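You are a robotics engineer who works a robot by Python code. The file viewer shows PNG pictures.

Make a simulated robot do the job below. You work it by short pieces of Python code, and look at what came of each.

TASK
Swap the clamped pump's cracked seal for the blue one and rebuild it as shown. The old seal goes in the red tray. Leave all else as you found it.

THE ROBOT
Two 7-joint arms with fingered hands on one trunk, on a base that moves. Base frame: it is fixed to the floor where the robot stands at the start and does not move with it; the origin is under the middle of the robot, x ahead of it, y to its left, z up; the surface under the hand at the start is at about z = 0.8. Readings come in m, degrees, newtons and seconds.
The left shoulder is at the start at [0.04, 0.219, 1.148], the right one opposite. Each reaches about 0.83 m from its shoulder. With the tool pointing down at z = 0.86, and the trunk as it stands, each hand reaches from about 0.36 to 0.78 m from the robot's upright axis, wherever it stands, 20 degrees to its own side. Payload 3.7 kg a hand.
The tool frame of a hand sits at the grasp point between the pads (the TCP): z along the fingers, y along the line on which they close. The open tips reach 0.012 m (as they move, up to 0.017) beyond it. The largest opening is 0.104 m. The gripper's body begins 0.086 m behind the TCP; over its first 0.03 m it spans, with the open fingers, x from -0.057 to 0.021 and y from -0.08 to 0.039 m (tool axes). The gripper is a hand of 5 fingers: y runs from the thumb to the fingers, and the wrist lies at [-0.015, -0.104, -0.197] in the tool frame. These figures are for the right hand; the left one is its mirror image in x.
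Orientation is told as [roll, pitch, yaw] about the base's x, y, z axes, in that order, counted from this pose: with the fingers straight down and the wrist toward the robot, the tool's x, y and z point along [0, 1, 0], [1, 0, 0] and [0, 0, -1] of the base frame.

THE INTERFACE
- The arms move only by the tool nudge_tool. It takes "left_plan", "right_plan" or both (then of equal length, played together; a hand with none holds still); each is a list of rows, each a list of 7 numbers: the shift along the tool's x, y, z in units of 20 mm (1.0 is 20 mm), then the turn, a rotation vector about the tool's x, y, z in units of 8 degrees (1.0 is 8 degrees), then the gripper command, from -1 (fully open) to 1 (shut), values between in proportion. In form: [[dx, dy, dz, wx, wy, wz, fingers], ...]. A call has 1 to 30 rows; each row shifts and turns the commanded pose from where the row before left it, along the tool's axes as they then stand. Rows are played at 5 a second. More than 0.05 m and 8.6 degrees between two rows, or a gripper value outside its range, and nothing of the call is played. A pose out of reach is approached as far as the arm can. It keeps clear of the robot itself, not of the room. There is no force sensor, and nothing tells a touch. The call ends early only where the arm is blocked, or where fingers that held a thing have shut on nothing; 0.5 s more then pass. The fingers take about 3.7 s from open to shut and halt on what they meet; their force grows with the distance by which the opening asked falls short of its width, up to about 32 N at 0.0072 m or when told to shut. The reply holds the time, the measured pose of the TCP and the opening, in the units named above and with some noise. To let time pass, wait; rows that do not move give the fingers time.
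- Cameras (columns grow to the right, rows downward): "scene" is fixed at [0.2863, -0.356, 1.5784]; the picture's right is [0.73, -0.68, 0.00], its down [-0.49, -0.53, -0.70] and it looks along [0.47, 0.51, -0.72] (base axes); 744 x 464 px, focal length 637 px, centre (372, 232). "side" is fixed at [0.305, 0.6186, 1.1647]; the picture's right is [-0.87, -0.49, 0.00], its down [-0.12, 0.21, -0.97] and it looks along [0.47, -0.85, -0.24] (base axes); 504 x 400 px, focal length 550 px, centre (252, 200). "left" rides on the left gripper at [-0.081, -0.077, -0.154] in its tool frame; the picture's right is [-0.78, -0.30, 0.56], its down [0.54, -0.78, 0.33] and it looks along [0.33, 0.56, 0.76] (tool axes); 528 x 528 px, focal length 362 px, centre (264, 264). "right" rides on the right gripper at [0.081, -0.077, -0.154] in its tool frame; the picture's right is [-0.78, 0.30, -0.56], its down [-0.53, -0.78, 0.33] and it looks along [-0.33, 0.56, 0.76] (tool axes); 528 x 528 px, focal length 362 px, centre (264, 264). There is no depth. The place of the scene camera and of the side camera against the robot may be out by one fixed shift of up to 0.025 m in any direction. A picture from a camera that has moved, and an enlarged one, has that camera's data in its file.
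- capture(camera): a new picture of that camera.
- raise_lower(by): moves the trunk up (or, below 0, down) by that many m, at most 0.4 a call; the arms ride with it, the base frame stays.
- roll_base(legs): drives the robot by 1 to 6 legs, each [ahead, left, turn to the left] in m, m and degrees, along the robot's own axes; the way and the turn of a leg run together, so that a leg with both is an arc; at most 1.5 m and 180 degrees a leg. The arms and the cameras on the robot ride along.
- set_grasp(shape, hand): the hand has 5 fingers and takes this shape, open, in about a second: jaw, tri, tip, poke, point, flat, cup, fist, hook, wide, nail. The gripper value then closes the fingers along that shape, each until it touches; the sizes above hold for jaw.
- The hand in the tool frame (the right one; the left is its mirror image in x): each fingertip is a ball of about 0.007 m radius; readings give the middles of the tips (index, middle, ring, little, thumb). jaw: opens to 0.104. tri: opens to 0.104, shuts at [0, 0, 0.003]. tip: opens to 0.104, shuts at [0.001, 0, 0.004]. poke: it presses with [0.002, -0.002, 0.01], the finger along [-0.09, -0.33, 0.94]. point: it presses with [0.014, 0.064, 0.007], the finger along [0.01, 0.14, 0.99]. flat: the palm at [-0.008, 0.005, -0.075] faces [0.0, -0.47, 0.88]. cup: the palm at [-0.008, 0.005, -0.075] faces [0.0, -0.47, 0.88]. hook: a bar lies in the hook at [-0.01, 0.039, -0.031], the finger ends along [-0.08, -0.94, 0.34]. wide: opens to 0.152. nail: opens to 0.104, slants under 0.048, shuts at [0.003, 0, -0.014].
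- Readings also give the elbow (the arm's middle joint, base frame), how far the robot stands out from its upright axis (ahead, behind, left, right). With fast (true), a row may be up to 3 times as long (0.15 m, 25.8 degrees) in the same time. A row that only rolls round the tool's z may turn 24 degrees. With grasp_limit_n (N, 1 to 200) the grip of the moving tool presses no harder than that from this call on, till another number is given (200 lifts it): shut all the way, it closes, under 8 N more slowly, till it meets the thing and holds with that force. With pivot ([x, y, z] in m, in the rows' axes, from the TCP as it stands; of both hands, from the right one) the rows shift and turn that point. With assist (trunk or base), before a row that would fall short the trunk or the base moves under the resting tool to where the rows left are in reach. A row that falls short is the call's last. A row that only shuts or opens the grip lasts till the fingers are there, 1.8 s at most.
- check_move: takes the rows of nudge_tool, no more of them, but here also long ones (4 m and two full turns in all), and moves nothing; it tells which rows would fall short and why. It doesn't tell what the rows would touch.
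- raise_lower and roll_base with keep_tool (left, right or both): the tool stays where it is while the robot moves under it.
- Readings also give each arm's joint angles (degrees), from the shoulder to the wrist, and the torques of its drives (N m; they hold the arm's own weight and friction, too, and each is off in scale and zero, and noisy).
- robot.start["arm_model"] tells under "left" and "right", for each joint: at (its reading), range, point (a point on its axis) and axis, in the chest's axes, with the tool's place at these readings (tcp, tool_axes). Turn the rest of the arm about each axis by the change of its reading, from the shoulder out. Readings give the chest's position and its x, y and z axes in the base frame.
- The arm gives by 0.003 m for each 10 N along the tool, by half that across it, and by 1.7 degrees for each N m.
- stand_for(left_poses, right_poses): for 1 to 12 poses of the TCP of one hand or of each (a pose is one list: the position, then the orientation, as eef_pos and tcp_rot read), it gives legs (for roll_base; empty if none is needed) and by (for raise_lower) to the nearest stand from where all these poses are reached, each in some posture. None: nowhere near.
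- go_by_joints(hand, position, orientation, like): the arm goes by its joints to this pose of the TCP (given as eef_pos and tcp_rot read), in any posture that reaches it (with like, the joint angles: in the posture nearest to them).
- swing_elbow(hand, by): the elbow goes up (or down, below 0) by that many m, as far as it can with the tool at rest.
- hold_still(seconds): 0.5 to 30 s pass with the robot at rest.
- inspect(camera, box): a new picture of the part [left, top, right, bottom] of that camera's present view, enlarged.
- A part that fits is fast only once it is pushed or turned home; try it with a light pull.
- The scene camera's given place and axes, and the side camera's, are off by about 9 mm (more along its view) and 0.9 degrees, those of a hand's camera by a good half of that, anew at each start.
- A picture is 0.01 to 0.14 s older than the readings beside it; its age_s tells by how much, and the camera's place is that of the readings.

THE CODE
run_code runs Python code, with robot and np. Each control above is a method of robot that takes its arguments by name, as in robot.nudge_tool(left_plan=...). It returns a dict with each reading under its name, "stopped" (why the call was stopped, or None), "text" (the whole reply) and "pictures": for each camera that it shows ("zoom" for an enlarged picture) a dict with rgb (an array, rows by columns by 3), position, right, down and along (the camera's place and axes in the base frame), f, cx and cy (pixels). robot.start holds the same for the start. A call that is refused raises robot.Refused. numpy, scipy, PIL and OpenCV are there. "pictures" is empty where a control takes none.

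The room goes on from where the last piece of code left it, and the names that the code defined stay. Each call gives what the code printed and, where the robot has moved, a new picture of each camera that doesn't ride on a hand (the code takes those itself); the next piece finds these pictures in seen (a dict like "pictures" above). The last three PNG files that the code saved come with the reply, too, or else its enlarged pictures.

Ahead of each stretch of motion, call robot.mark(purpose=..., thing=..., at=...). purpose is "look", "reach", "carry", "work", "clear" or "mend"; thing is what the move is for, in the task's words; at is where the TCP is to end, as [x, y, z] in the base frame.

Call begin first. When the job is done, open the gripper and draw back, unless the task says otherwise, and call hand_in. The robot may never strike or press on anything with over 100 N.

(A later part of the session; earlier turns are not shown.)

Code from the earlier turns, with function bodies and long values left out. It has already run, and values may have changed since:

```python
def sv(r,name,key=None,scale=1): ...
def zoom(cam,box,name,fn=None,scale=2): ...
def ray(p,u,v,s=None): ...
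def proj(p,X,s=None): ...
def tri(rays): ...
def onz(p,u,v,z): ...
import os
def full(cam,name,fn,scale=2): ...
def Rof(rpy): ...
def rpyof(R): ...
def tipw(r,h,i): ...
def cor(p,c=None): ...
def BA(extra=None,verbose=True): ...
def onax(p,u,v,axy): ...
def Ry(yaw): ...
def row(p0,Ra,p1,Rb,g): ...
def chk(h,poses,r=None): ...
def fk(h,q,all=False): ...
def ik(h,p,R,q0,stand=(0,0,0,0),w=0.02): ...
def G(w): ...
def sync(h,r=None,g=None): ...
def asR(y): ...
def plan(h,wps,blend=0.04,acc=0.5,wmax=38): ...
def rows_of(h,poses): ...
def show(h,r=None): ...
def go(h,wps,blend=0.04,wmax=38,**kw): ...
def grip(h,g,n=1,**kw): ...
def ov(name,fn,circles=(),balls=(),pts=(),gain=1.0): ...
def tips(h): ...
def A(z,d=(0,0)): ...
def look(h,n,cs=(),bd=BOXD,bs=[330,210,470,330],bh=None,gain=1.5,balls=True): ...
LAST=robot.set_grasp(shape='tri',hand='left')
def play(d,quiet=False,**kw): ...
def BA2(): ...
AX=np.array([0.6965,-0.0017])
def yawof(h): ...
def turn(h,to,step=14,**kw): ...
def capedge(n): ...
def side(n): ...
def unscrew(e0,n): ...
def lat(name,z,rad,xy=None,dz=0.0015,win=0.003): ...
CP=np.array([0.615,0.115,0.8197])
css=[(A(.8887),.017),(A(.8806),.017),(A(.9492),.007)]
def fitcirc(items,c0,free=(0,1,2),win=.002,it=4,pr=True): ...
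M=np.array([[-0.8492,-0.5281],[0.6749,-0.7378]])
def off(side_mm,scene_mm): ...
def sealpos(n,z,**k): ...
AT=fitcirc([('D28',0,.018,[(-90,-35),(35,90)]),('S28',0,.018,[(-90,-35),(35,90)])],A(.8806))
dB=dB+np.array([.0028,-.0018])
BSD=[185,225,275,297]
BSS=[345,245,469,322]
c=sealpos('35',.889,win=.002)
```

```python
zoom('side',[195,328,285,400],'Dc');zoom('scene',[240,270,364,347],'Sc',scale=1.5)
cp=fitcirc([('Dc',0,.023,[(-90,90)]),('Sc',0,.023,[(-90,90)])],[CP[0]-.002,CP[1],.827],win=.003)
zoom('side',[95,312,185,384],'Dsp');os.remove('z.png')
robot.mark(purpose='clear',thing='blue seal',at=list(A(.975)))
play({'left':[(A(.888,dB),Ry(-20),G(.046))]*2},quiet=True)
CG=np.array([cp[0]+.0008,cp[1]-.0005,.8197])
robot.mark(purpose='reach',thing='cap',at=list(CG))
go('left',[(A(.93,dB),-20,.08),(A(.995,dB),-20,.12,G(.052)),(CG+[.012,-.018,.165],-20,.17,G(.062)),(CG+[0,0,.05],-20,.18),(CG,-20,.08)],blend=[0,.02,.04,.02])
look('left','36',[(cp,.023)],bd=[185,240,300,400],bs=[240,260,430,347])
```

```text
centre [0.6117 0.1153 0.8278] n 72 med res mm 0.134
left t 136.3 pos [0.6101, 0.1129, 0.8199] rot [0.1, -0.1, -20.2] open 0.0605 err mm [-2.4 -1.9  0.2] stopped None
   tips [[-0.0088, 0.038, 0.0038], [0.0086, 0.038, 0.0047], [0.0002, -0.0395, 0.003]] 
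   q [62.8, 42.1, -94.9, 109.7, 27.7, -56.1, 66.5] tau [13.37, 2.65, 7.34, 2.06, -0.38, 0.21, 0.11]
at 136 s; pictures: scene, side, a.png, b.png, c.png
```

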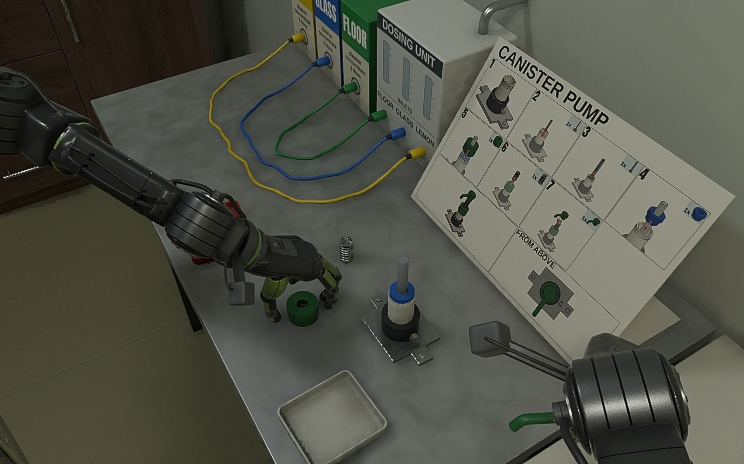

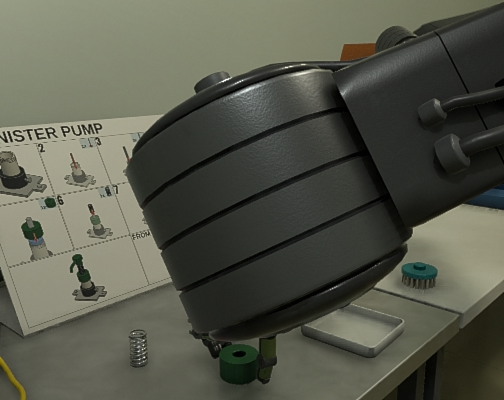

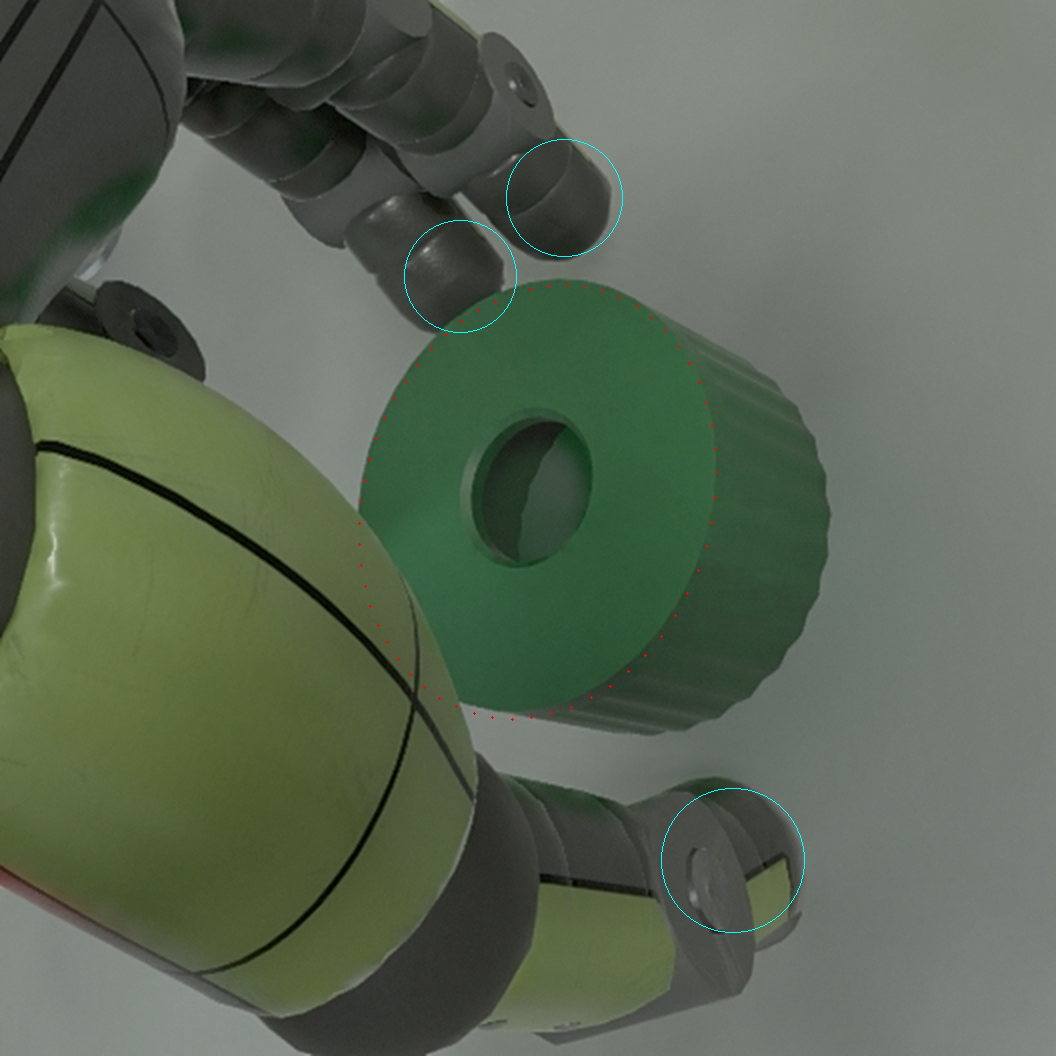

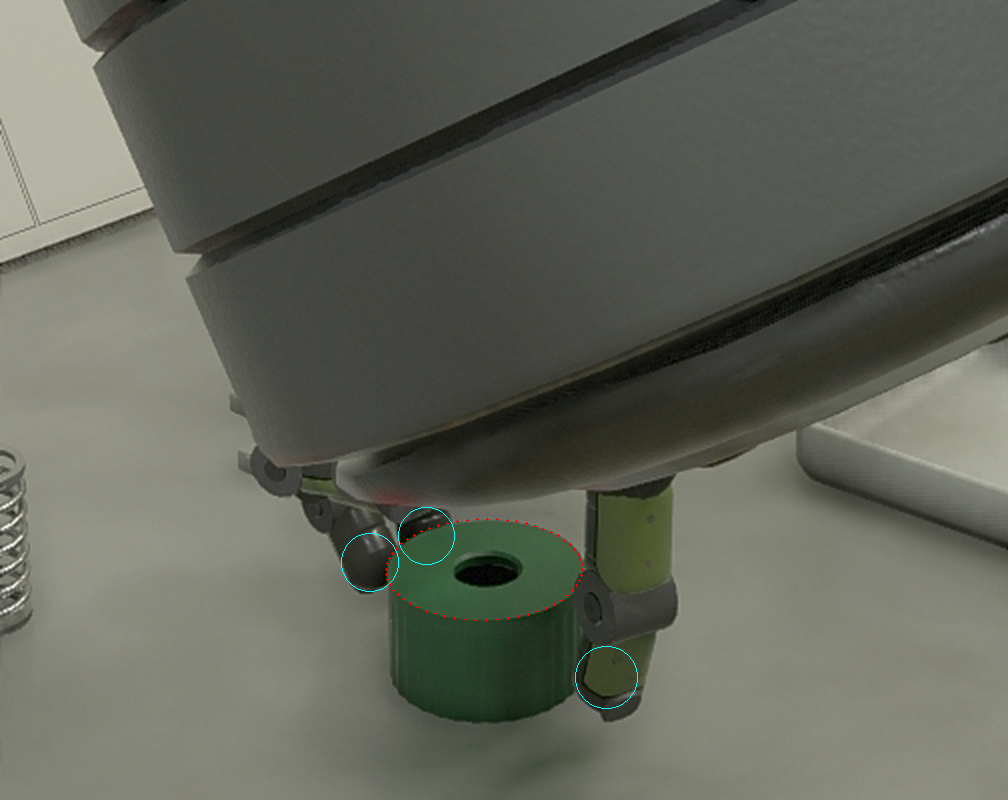

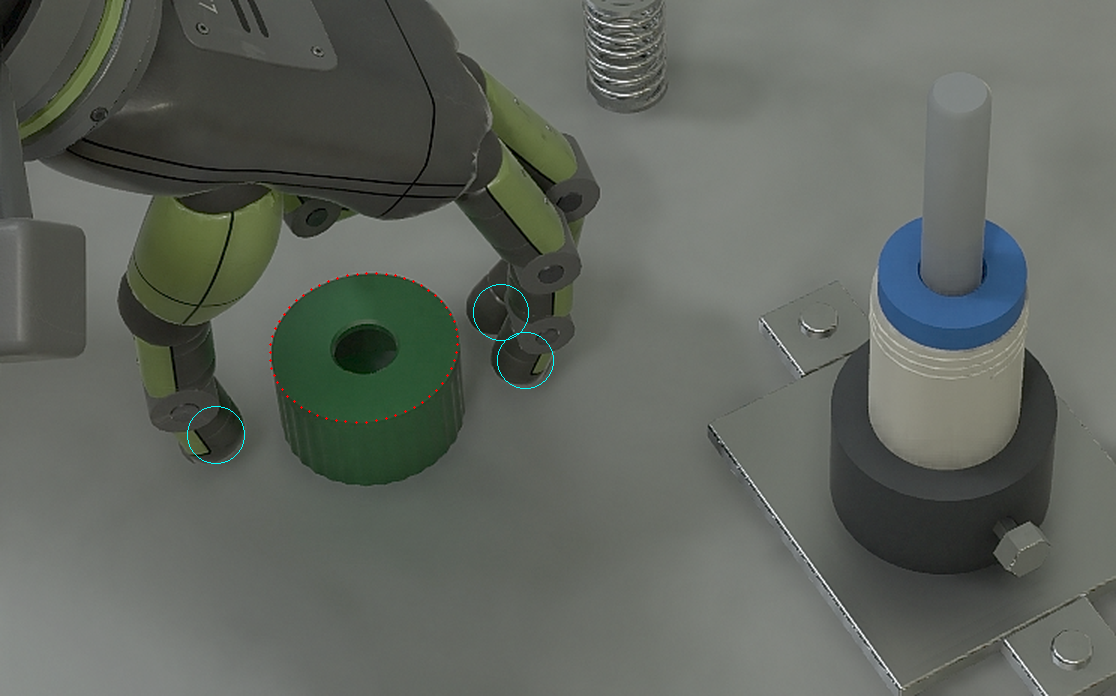

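```python
CG=CG+[.0014,.002,.0005]
play({'left':[(CG,Ry(-20),G(.056))]+[(CG,Ry(-20),1)]*2},grasp_limit_n=200)
assert .025<LAST['left_opening']<.048
robot.mark(purpose='carry',thing='cap',at=list(A(.894)))
dC=np.array([.001,0.0003])
go('left',[(CG+[0,0,.05],-20,.09),(CG+[.012,-.018,.175],-20,.17),(A(.995,dC),-20,.13),(A(.954,dC),-20,.05)],blend=[.02,.04,.012])
def cappos(n,z,**k): return fitcirc([('D'+n,0,.023,[(95,185)]),('D'+n,-.0258,.0228,[(100,200)]),('S'+n,0,.023,[(20,80),(-80,-20)]),('S'+n,-.0258,.0228,[(140,250)])],A(z),**k)
look('left','37',[(A(.961),.023),(A(.935),.023)],bd=[185,190,275,262],bs=[345,225,469,302],balls=False)
c=cappos('37',.961,win=.003);print(c[:2]-AT[:2]);lat('D37',.925,.007);lat('S37',.90,.007)
```

```text
left t 138.3 pos [0.6124, 0.1159, 0.8204] rot [0.1, -0.1, -20.2] open 0.0328 err mm [-1.5 -0.9  0.2] stopped None
   tips [[-0.0077, 0.026, 0.0039], [0.008, 0.0252, 0.0045], [0.0, -0.0256, 0.0033]] 
   q [63.1, 42.3, -94.8, 109.4, 28.2, -55.7, 66.0] tau [13.14, 2.92, 7.0, 2.25, -0.45, 0.16, 0.08]
left t 141.9 pos [0.696, -0.0011, 0.9543] rot [0.1, 0.0, -20.2] open 0.0325 err mm [-1.5  0.3  0.3] stopped None
   tips [[-0.0077, 0.026, 0.0039], [0.008, 0.0252, 0.0045], [0.0, -0.0256, 0.0033]] 
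   q [80.3, 20.5, -88.4, 92.2, 49.8, -66.6, 58.5] tau [16.53, 1.56, 7.77, 1.33, -0.53, 0.34, 0.11]
centre [ 0.6977 -0.0037  0.9611] n 83 med res mm 0.141
[ 0.0014 -0.0025]
D37 0.925 edges mm [-0.3 -0.4] dir [-0.8492 -0.5281]
S37 0.9 edges mm [-0.4 -0.2] dir [ 0.6749 -0.7379]
at 142 s; pictures: scene, side, a.png, b.png, c.png
```

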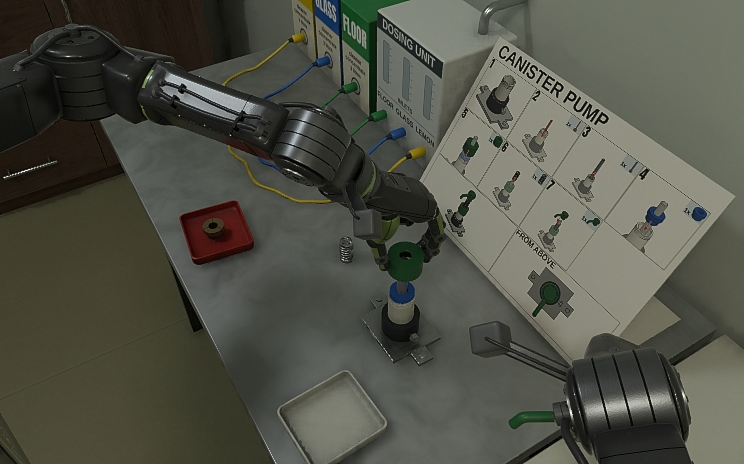

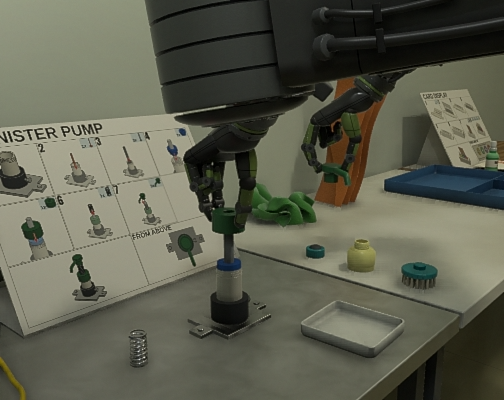

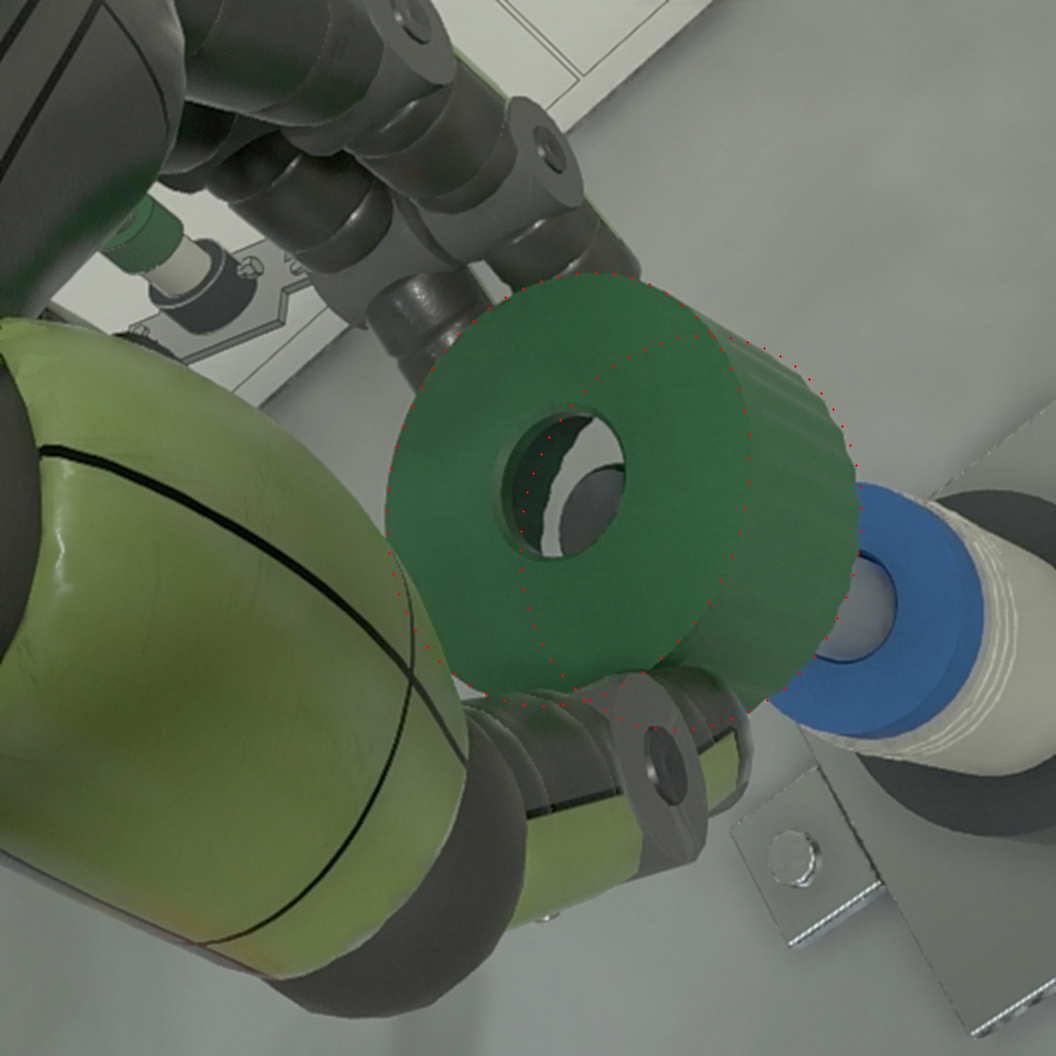

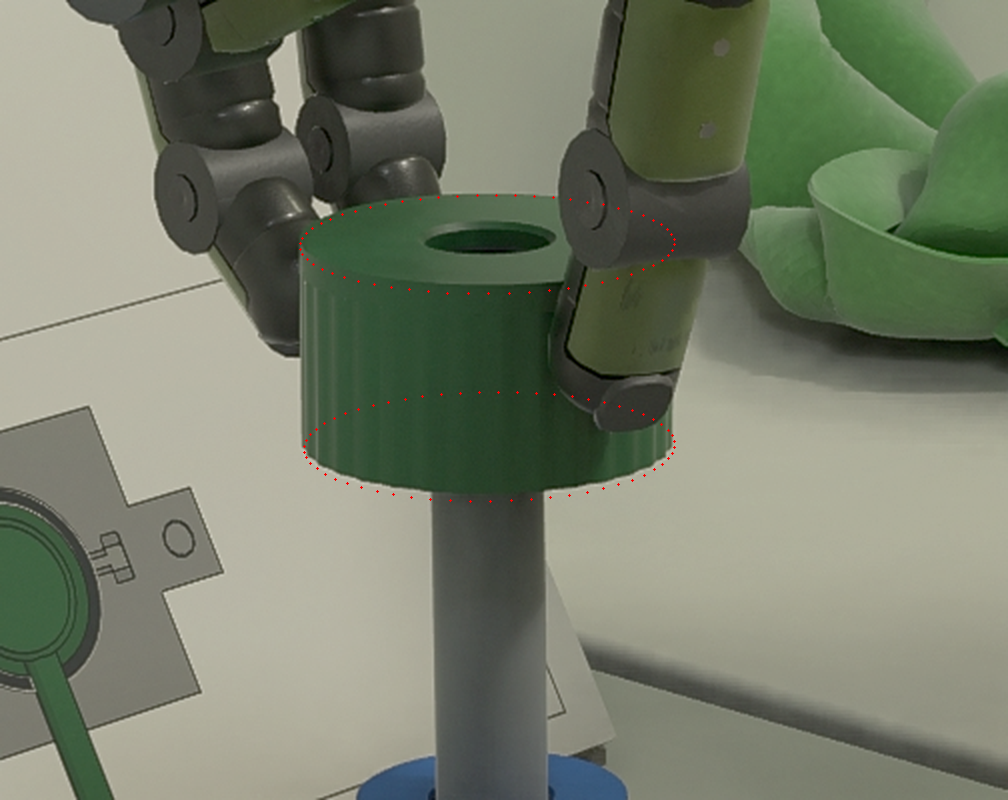

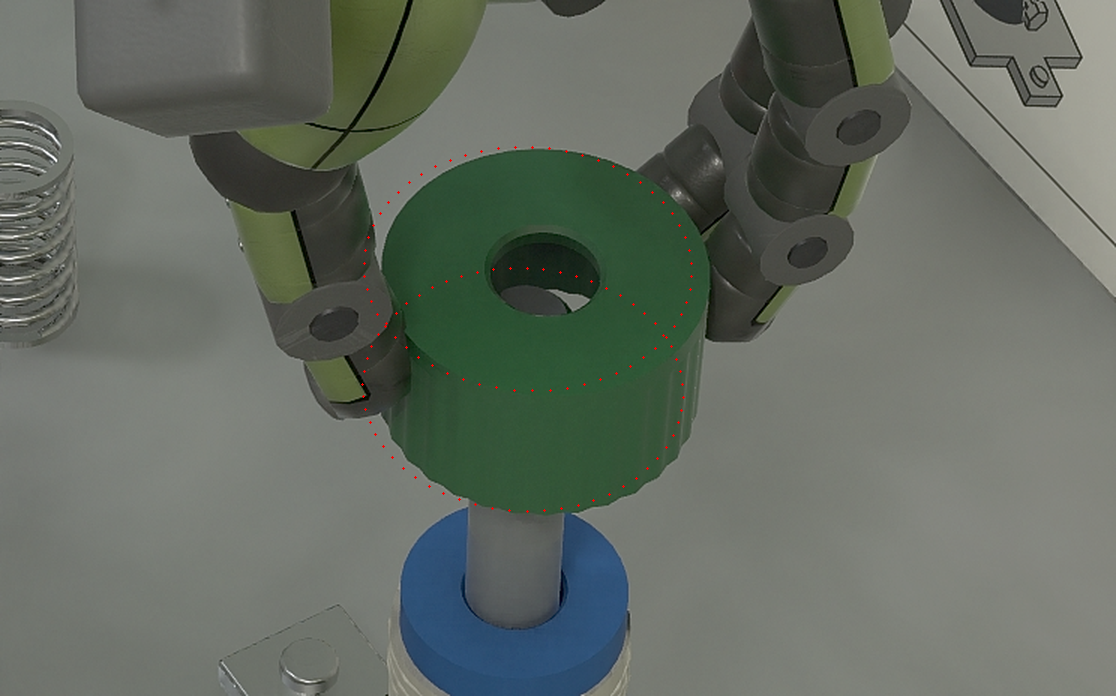

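```python
dC=dC+[-.0010,.0021]
go('left',[(A(.949,dC),-20,.015)])
def pics(n,bd,bs):
    zoom('side',bd,'D'+n,'z.png');zoom('scene',bs,'S'+n,'z.png',1.5);os.remove('z.png')
pics('38',[185,190,275,262],[345,225,469,302]);c=cappos('38',.956,win=.003);e=c[:2]-AT[:2];print(e)
if np.linalg.norm(e)<.0013:
    dC=dC-e*.6
    go('left',[(A(.935,dC),-20,.02)])
    look('left','39',[(A(.942),.023),(A(.916),.023)],bd=[185,200,275,272],bs=[345,230,469,307],balls=False)
    c=cappos('39',.942,win=.003);print(c[:2]-AT[:2])
```

```text
left t 142.9 pos [0.6968, -0.0007, 0.9491] rot [0.1, -0.1, -20.2] open 0.0325 err mm [ 0.3 -1.4  0.1] stopped None
   tips [[-0.0077, 0.026, 0.0039], [0.008, 0.0252, 0.0045], [0.0, -0.0256, 0.0033]] 
   q [79.8, 20.8, -88.7, 92.3, 49.2, -66.1, 58.6] tau [16.62, 1.16, 7.82, 1.04, -0.49, 0.28, 0.09]
centre [ 0.6973 -0.0018  0.9558] n 83 med res mm 0.161
[ 0.001  -0.0005]
left t 144.2 pos [0.6939, 0.0004, 0.9362] rot [0.1, -0.1, -20.2] open 0.0325 err mm [-2.  -0.6  1.2] stopped None
   tips [[-0.0077, 0.026, 0.0039], [0.008, 0.0252, 0.0045], [0.0, -0.0256, 0.0033]] 
   q [78.4, 20.8, -89.2, 92.2, 47.7, -65.3, 59.1] tau [16.67, 0.61, 7.65, 0.55, -0.48, 0.36, 0.02]
centre [ 0.6957 -0.0011  0.943 ] n 82 med res mm 0.157
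[-0.0006  0.0001]
at 144 s; pictures: scene, side, a.png, b.png, c.png
```

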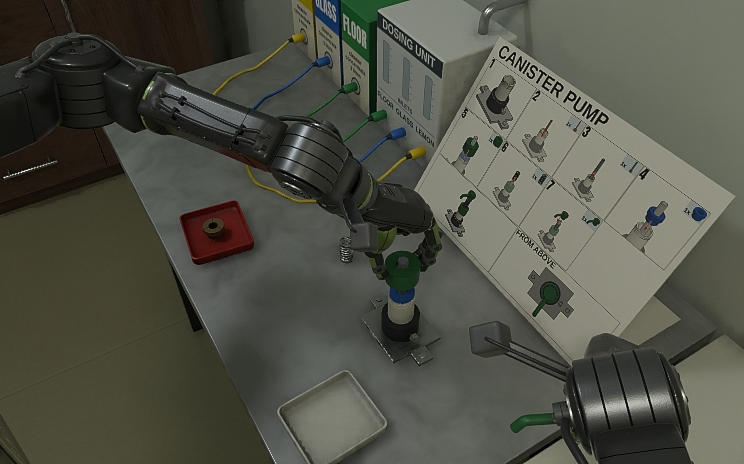

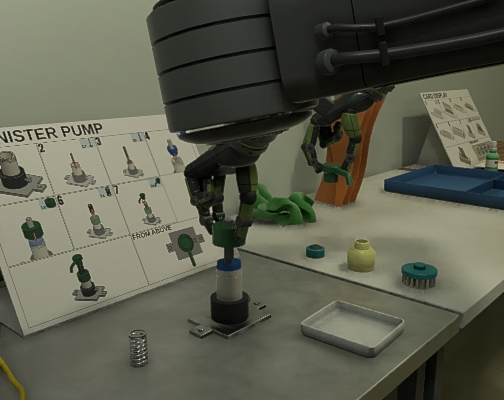

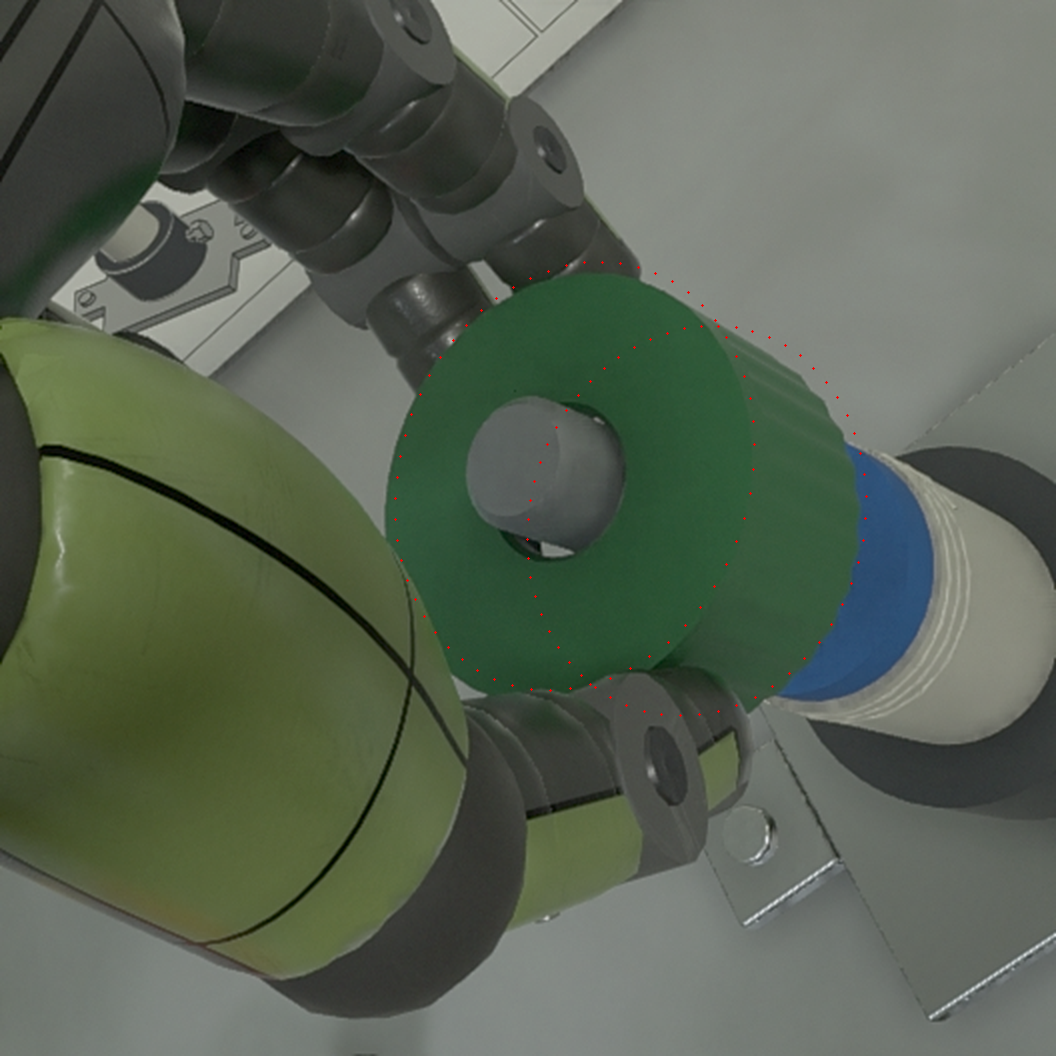

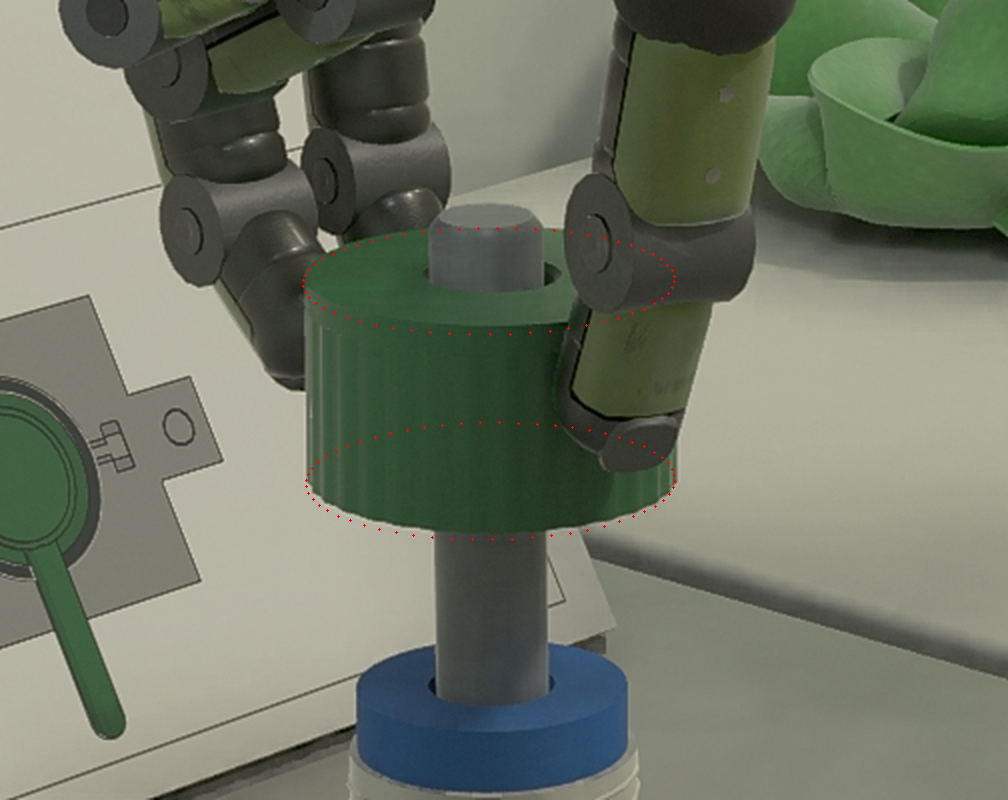

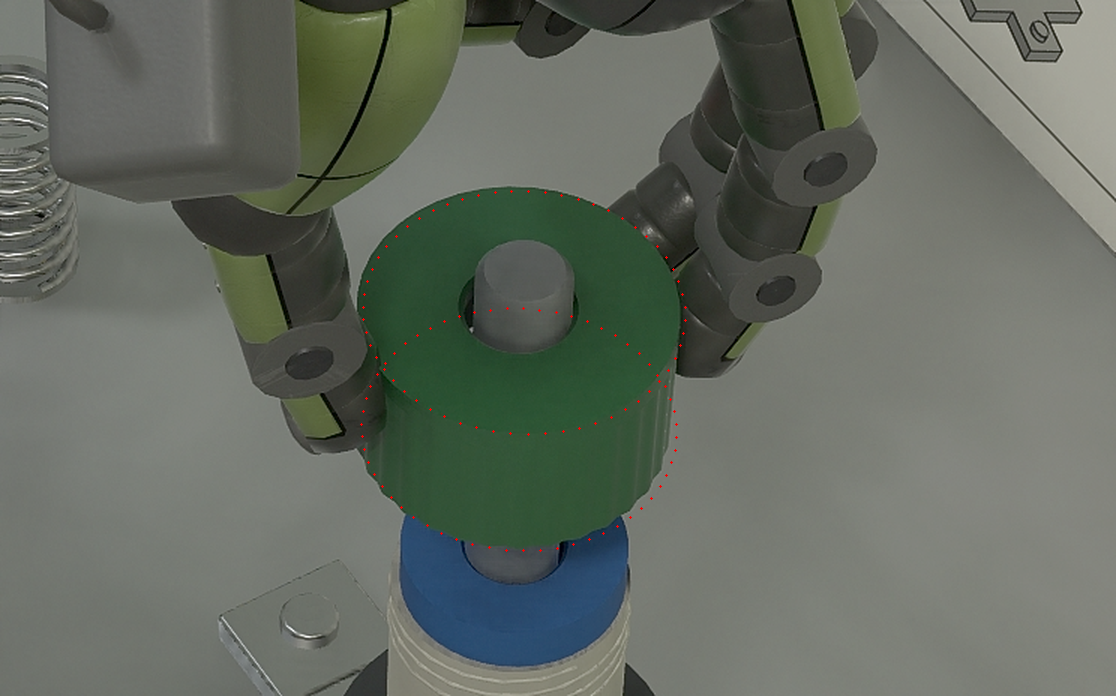

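```python
oT=np.array([-.002,.001,0])
def CPz(z,y,d=(0,0)): return np.array([AT[0]+d[0],AT[1]+d[1],z])-Ry(y)@oT
n=14;w=np.ones(n);w[0]=w[-1]=.5;s=np.cumsum(w)/w.sum()
play({'left':[(CPz(.935-.023*t,-20+105*t),Ry(-20+105*t),1) for t in s]})
look('left','40',[(A(.919),.023),(A(.893),.023)],bd=BSD,bs=BSS,balls=False)
def cappos2(n,z,**k): return fitcirc([('D'+n,0,.023,[(200,290)]),('D'+n,-.0258,.0228,[(170,265)]),('S'+n,0,.023,[(95,180)]),('S'+n,-.0258,.0228,[(100,200)])],A(z),**k)
c=cappos2('40',.919,win=.003);print(c[:2]-AT[:2]);print(cappos2('12',.8937)[:2]-AT[:2])
```

```text
left t 147.6 pos [0.6943, -0.0024, 0.9118] rot [-0.1, 0.0, 85.0] open 0.0325 err mm [ 0.  -0.4 -0.2] stopped None
   tips [[-0.0077, 0.026, 0.0039], [0.008, 0.0252, 0.0045], [0.0, -0.0256, 0.0033]] 
   q [76.3, -15.9, -85.6, 38.5, 50.3, -112.2, 135.7] tau [17.29, -1.0, 4.5, 1.08, -0.37, -0.67, 0.02]
centre [ 0.6957 -0.0014  0.919 ] n 70 med res mm 0.177
[-0.0007 -0.0001]
centre [ 0.6963 -0.0014  0.8942] n 72 med res mm 0.148
[-0.0001 -0.0001]
at 148 s; pictures: scene, side, a.png, b.png, c.png
```

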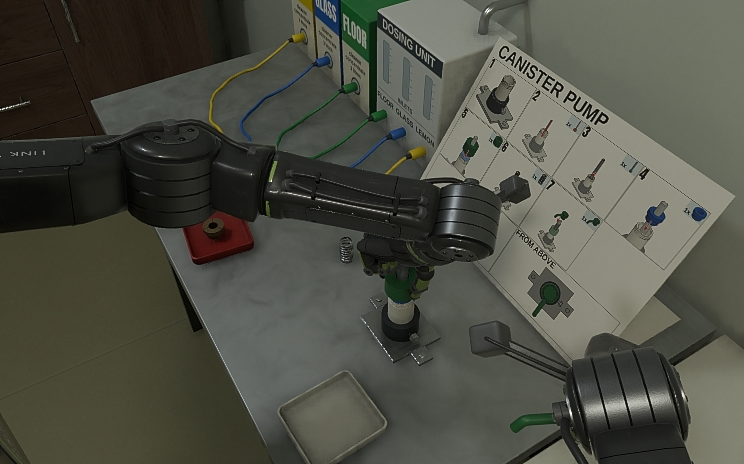

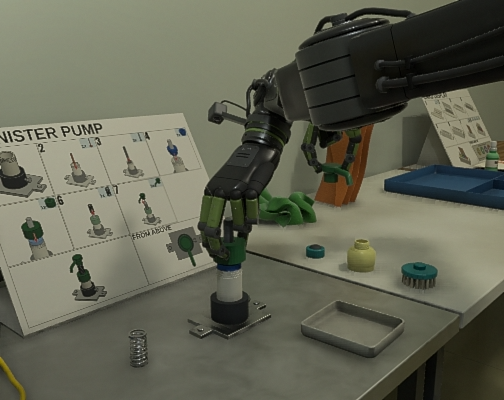

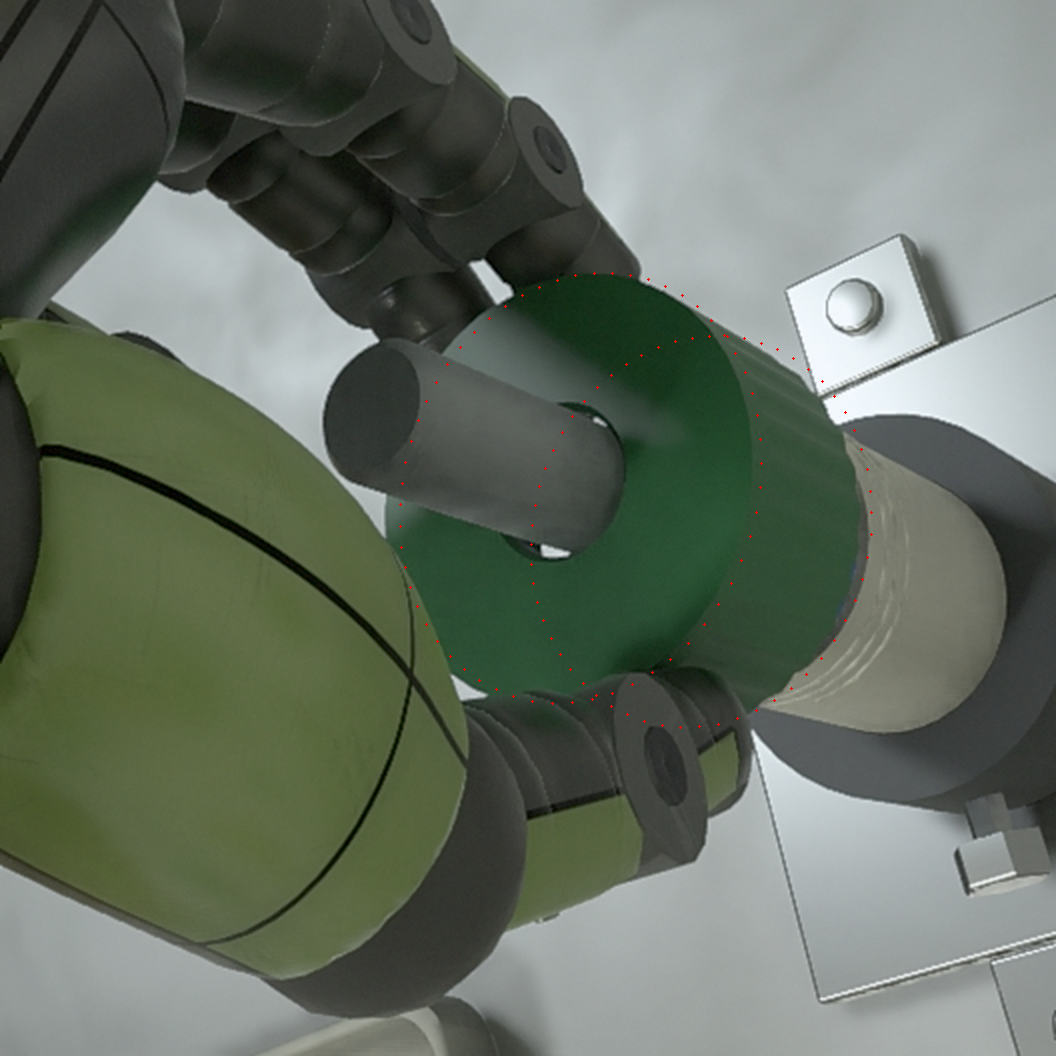

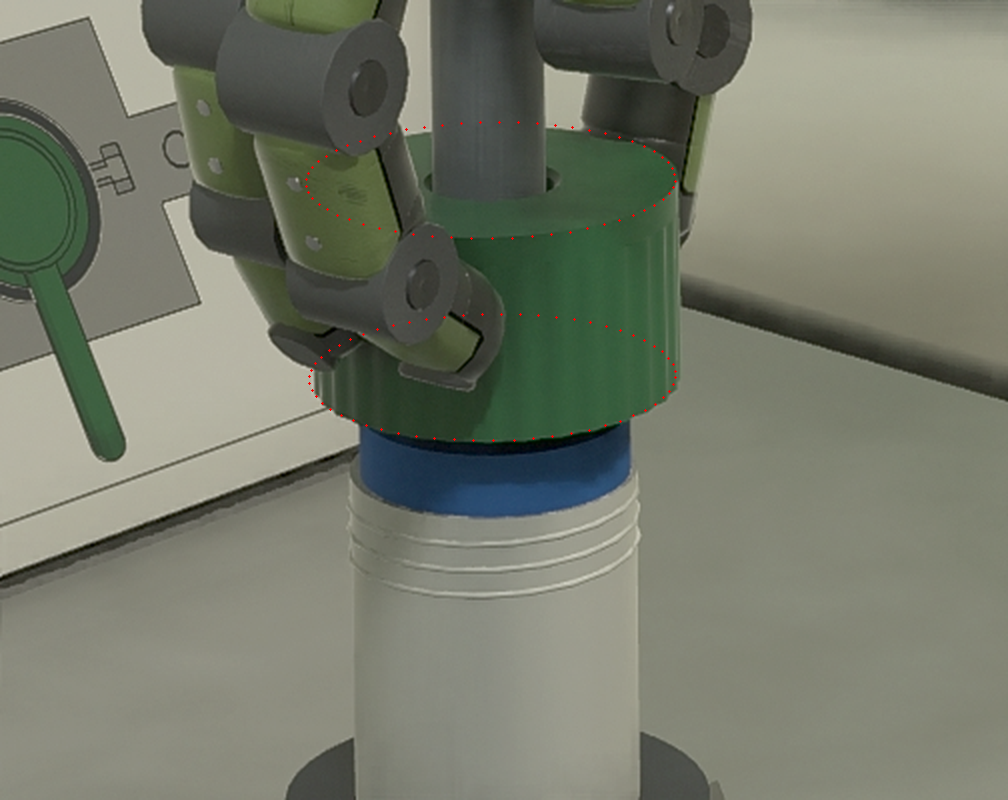

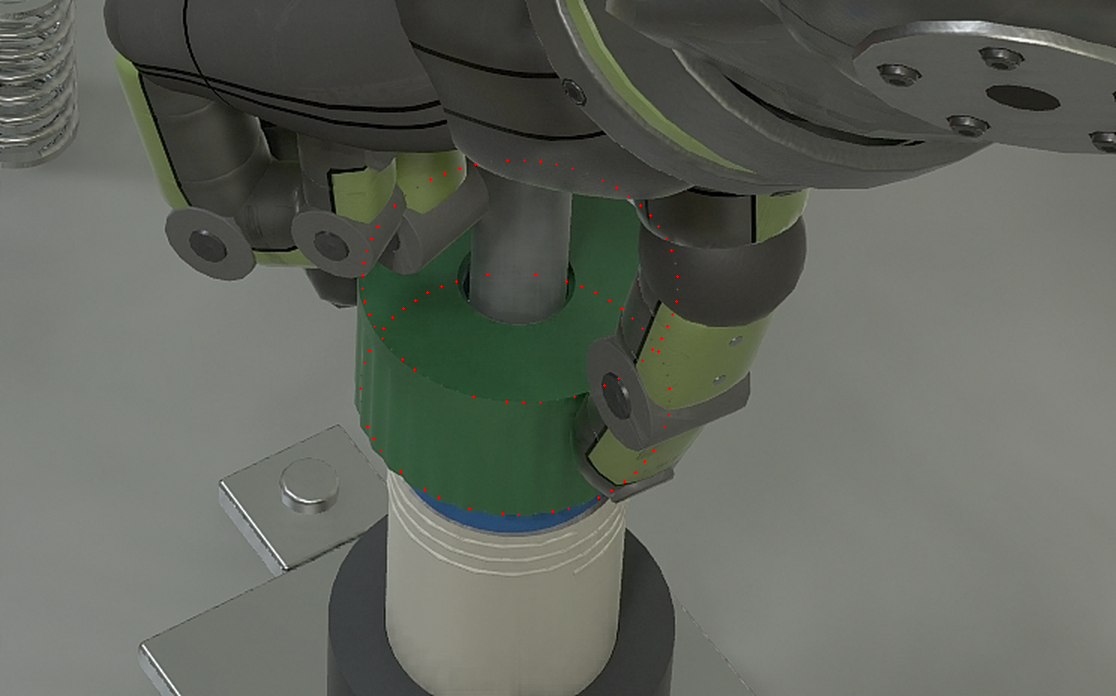

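```python
go('left',[(CPz(.8925,85,(.0005,0)),85,.018)])
look('left','41',[(A(.901),.023),(A(.875),.023)],bd=BSD,bs=BSS,balls=False)
c=cappos2('41',.901,win=.003);print(c[:2]-AT[:2],capedge('D41'))
```

```text
left t 149.2 pos [0.6957, -0.002, 0.8948] rot [-0.2, -0.1, 85.1] open 0.0322 err mm [0.9 0.  2.3] stopped None
   tips [[-0.0086, 0.0264, 0.0033], [0.0076, 0.025, 0.0044], [0.0008, -0.0264, 0.0031]] 
   q [74.6, -17.4, -86.2, 34.9, 49.0, -109.8, 135.0] tau [15.06, -2.17, 3.88, 0.82, 0.14, -0.24, -0.11]
centre [ 0.6963 -0.0013  0.9009] n 72 med res mm 0.147
Traceback (most recent call last):
  File "code54", line 3, in <module>
    c=cappos2('41',.901,win=.003);print(c[:2]-AT[:2],capedge('D41'))
                                                     ~~~~~~~^^^^^^^
  File "code28", line 6, in capedge
    while g[v]<.17: v-=1
          ~^^^
IndexError: index 401 is out of bounds for axis 0 with size 400
at 149 s; pictures: scene, side, a.png, b.png, c.png
```

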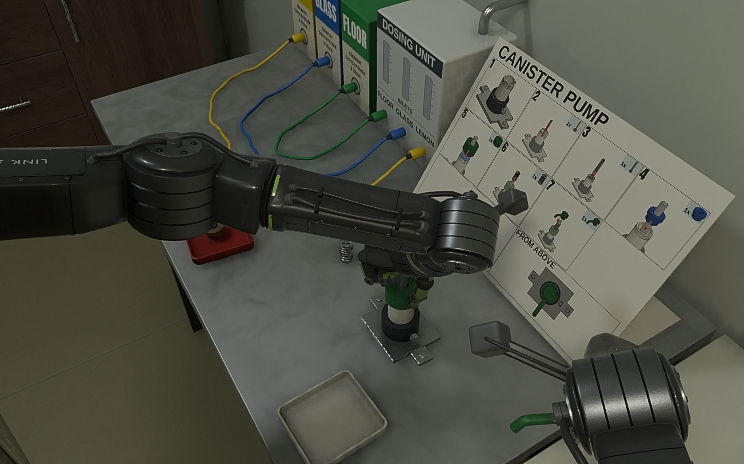

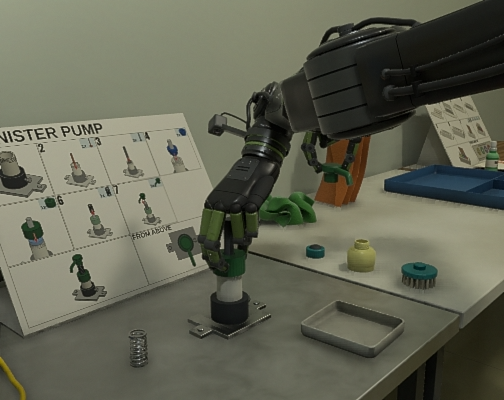

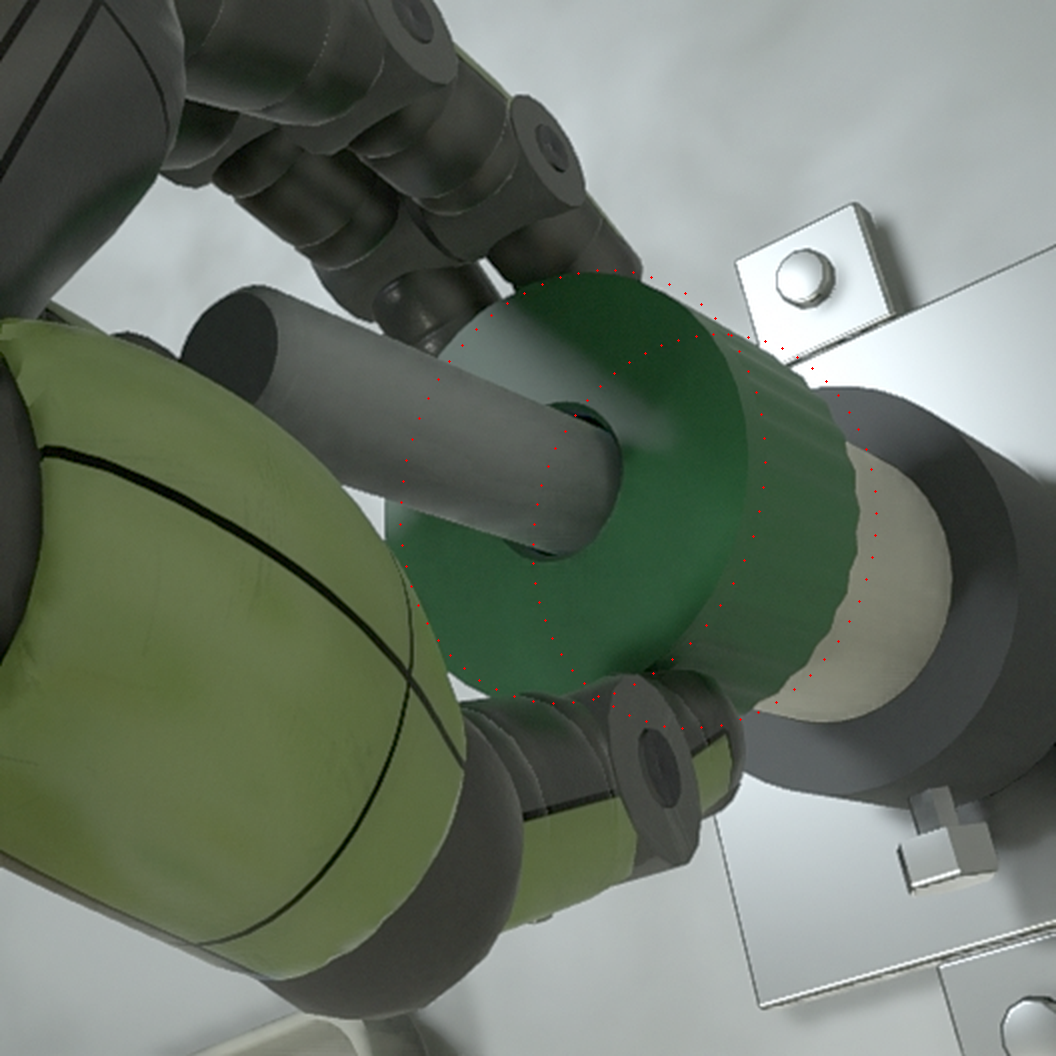

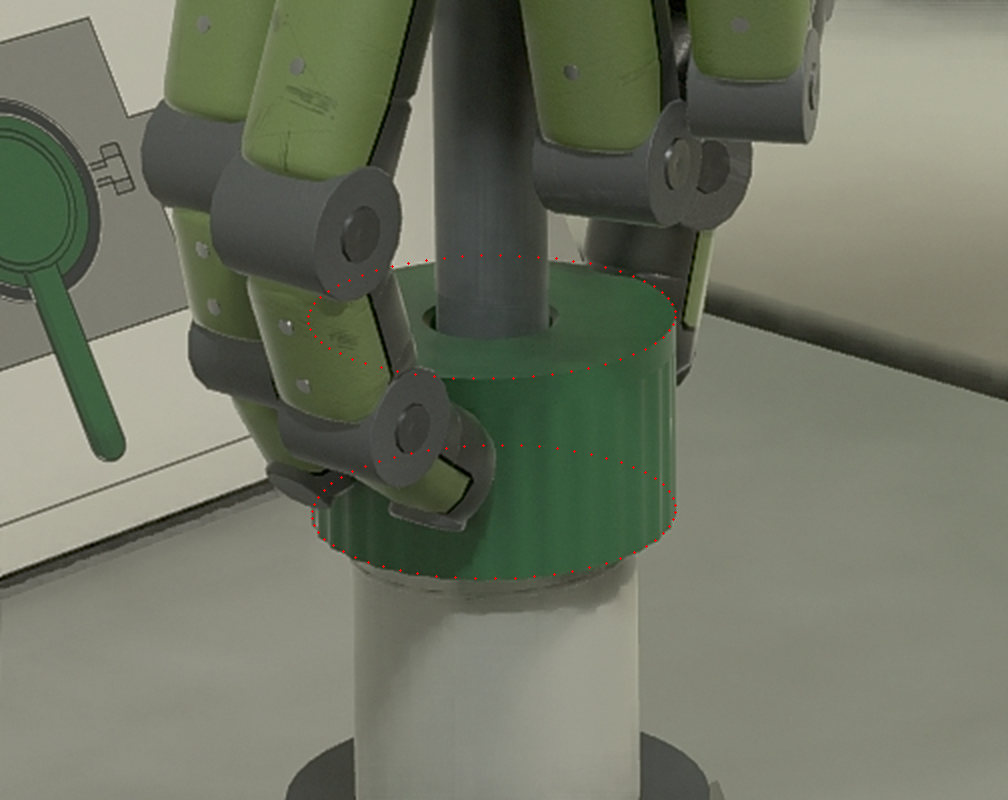

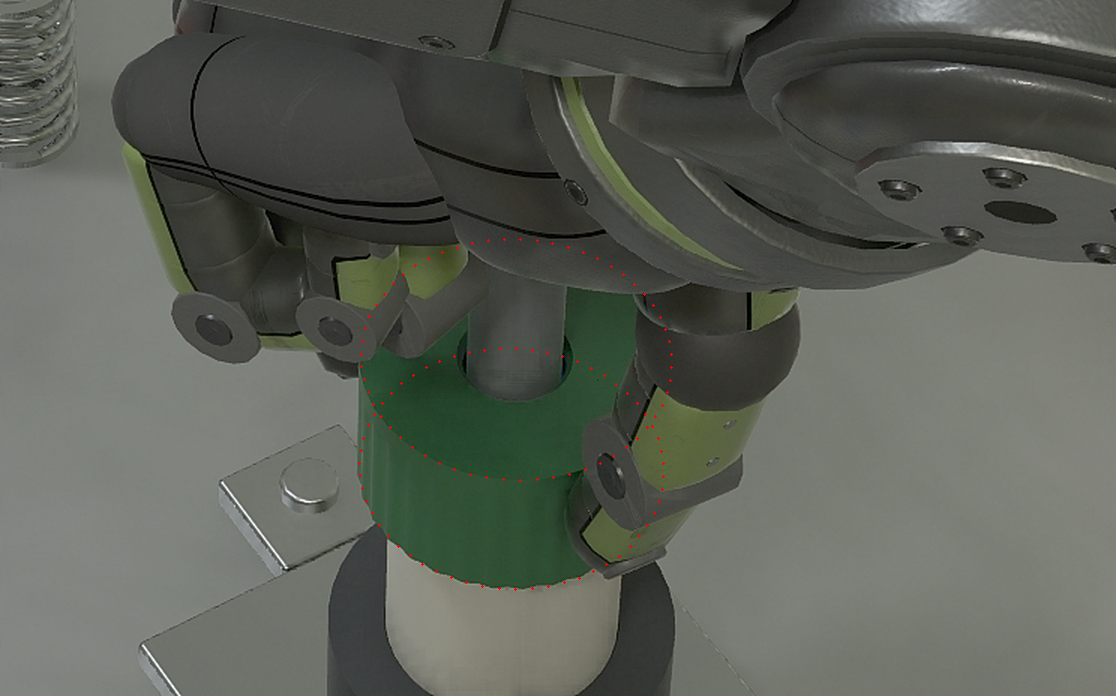

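```python
robot.mark(purpose='work',thing='cap',at=list(A(.885)))
n=25;w=np.ones(n);w[0]=w[-1]=.5;s=np.cumsum(w)/w.sum()
play({'left':[(CPz(.8925-.001*t,85-197*t,(.0005,0)),Ry(85-197*t),1) for t in s]})
e=side('D42')
```

```text
left t 154.5 pos [0.6993, -0.0013, 0.894] rot [0.1, -0.2, -111.9] open 0.0318 err mm [ 0.2 -0.3  2.5] stopped None
   tips [[-0.0082, 0.0258, 0.0048], [0.0081, 0.0237, 0.0038], [-0.0002, -0.0261, 0.003]] 
   q [76.0, 5.2, -84.7, 39.5, 115.5, -75.8, -85.0] tau [19.28, -1.32, 6.24, 2.29, 1.53, 0.83, -0.04]
cap edge 0.8731
at 155 s; pictures: scene, side, b.png
```

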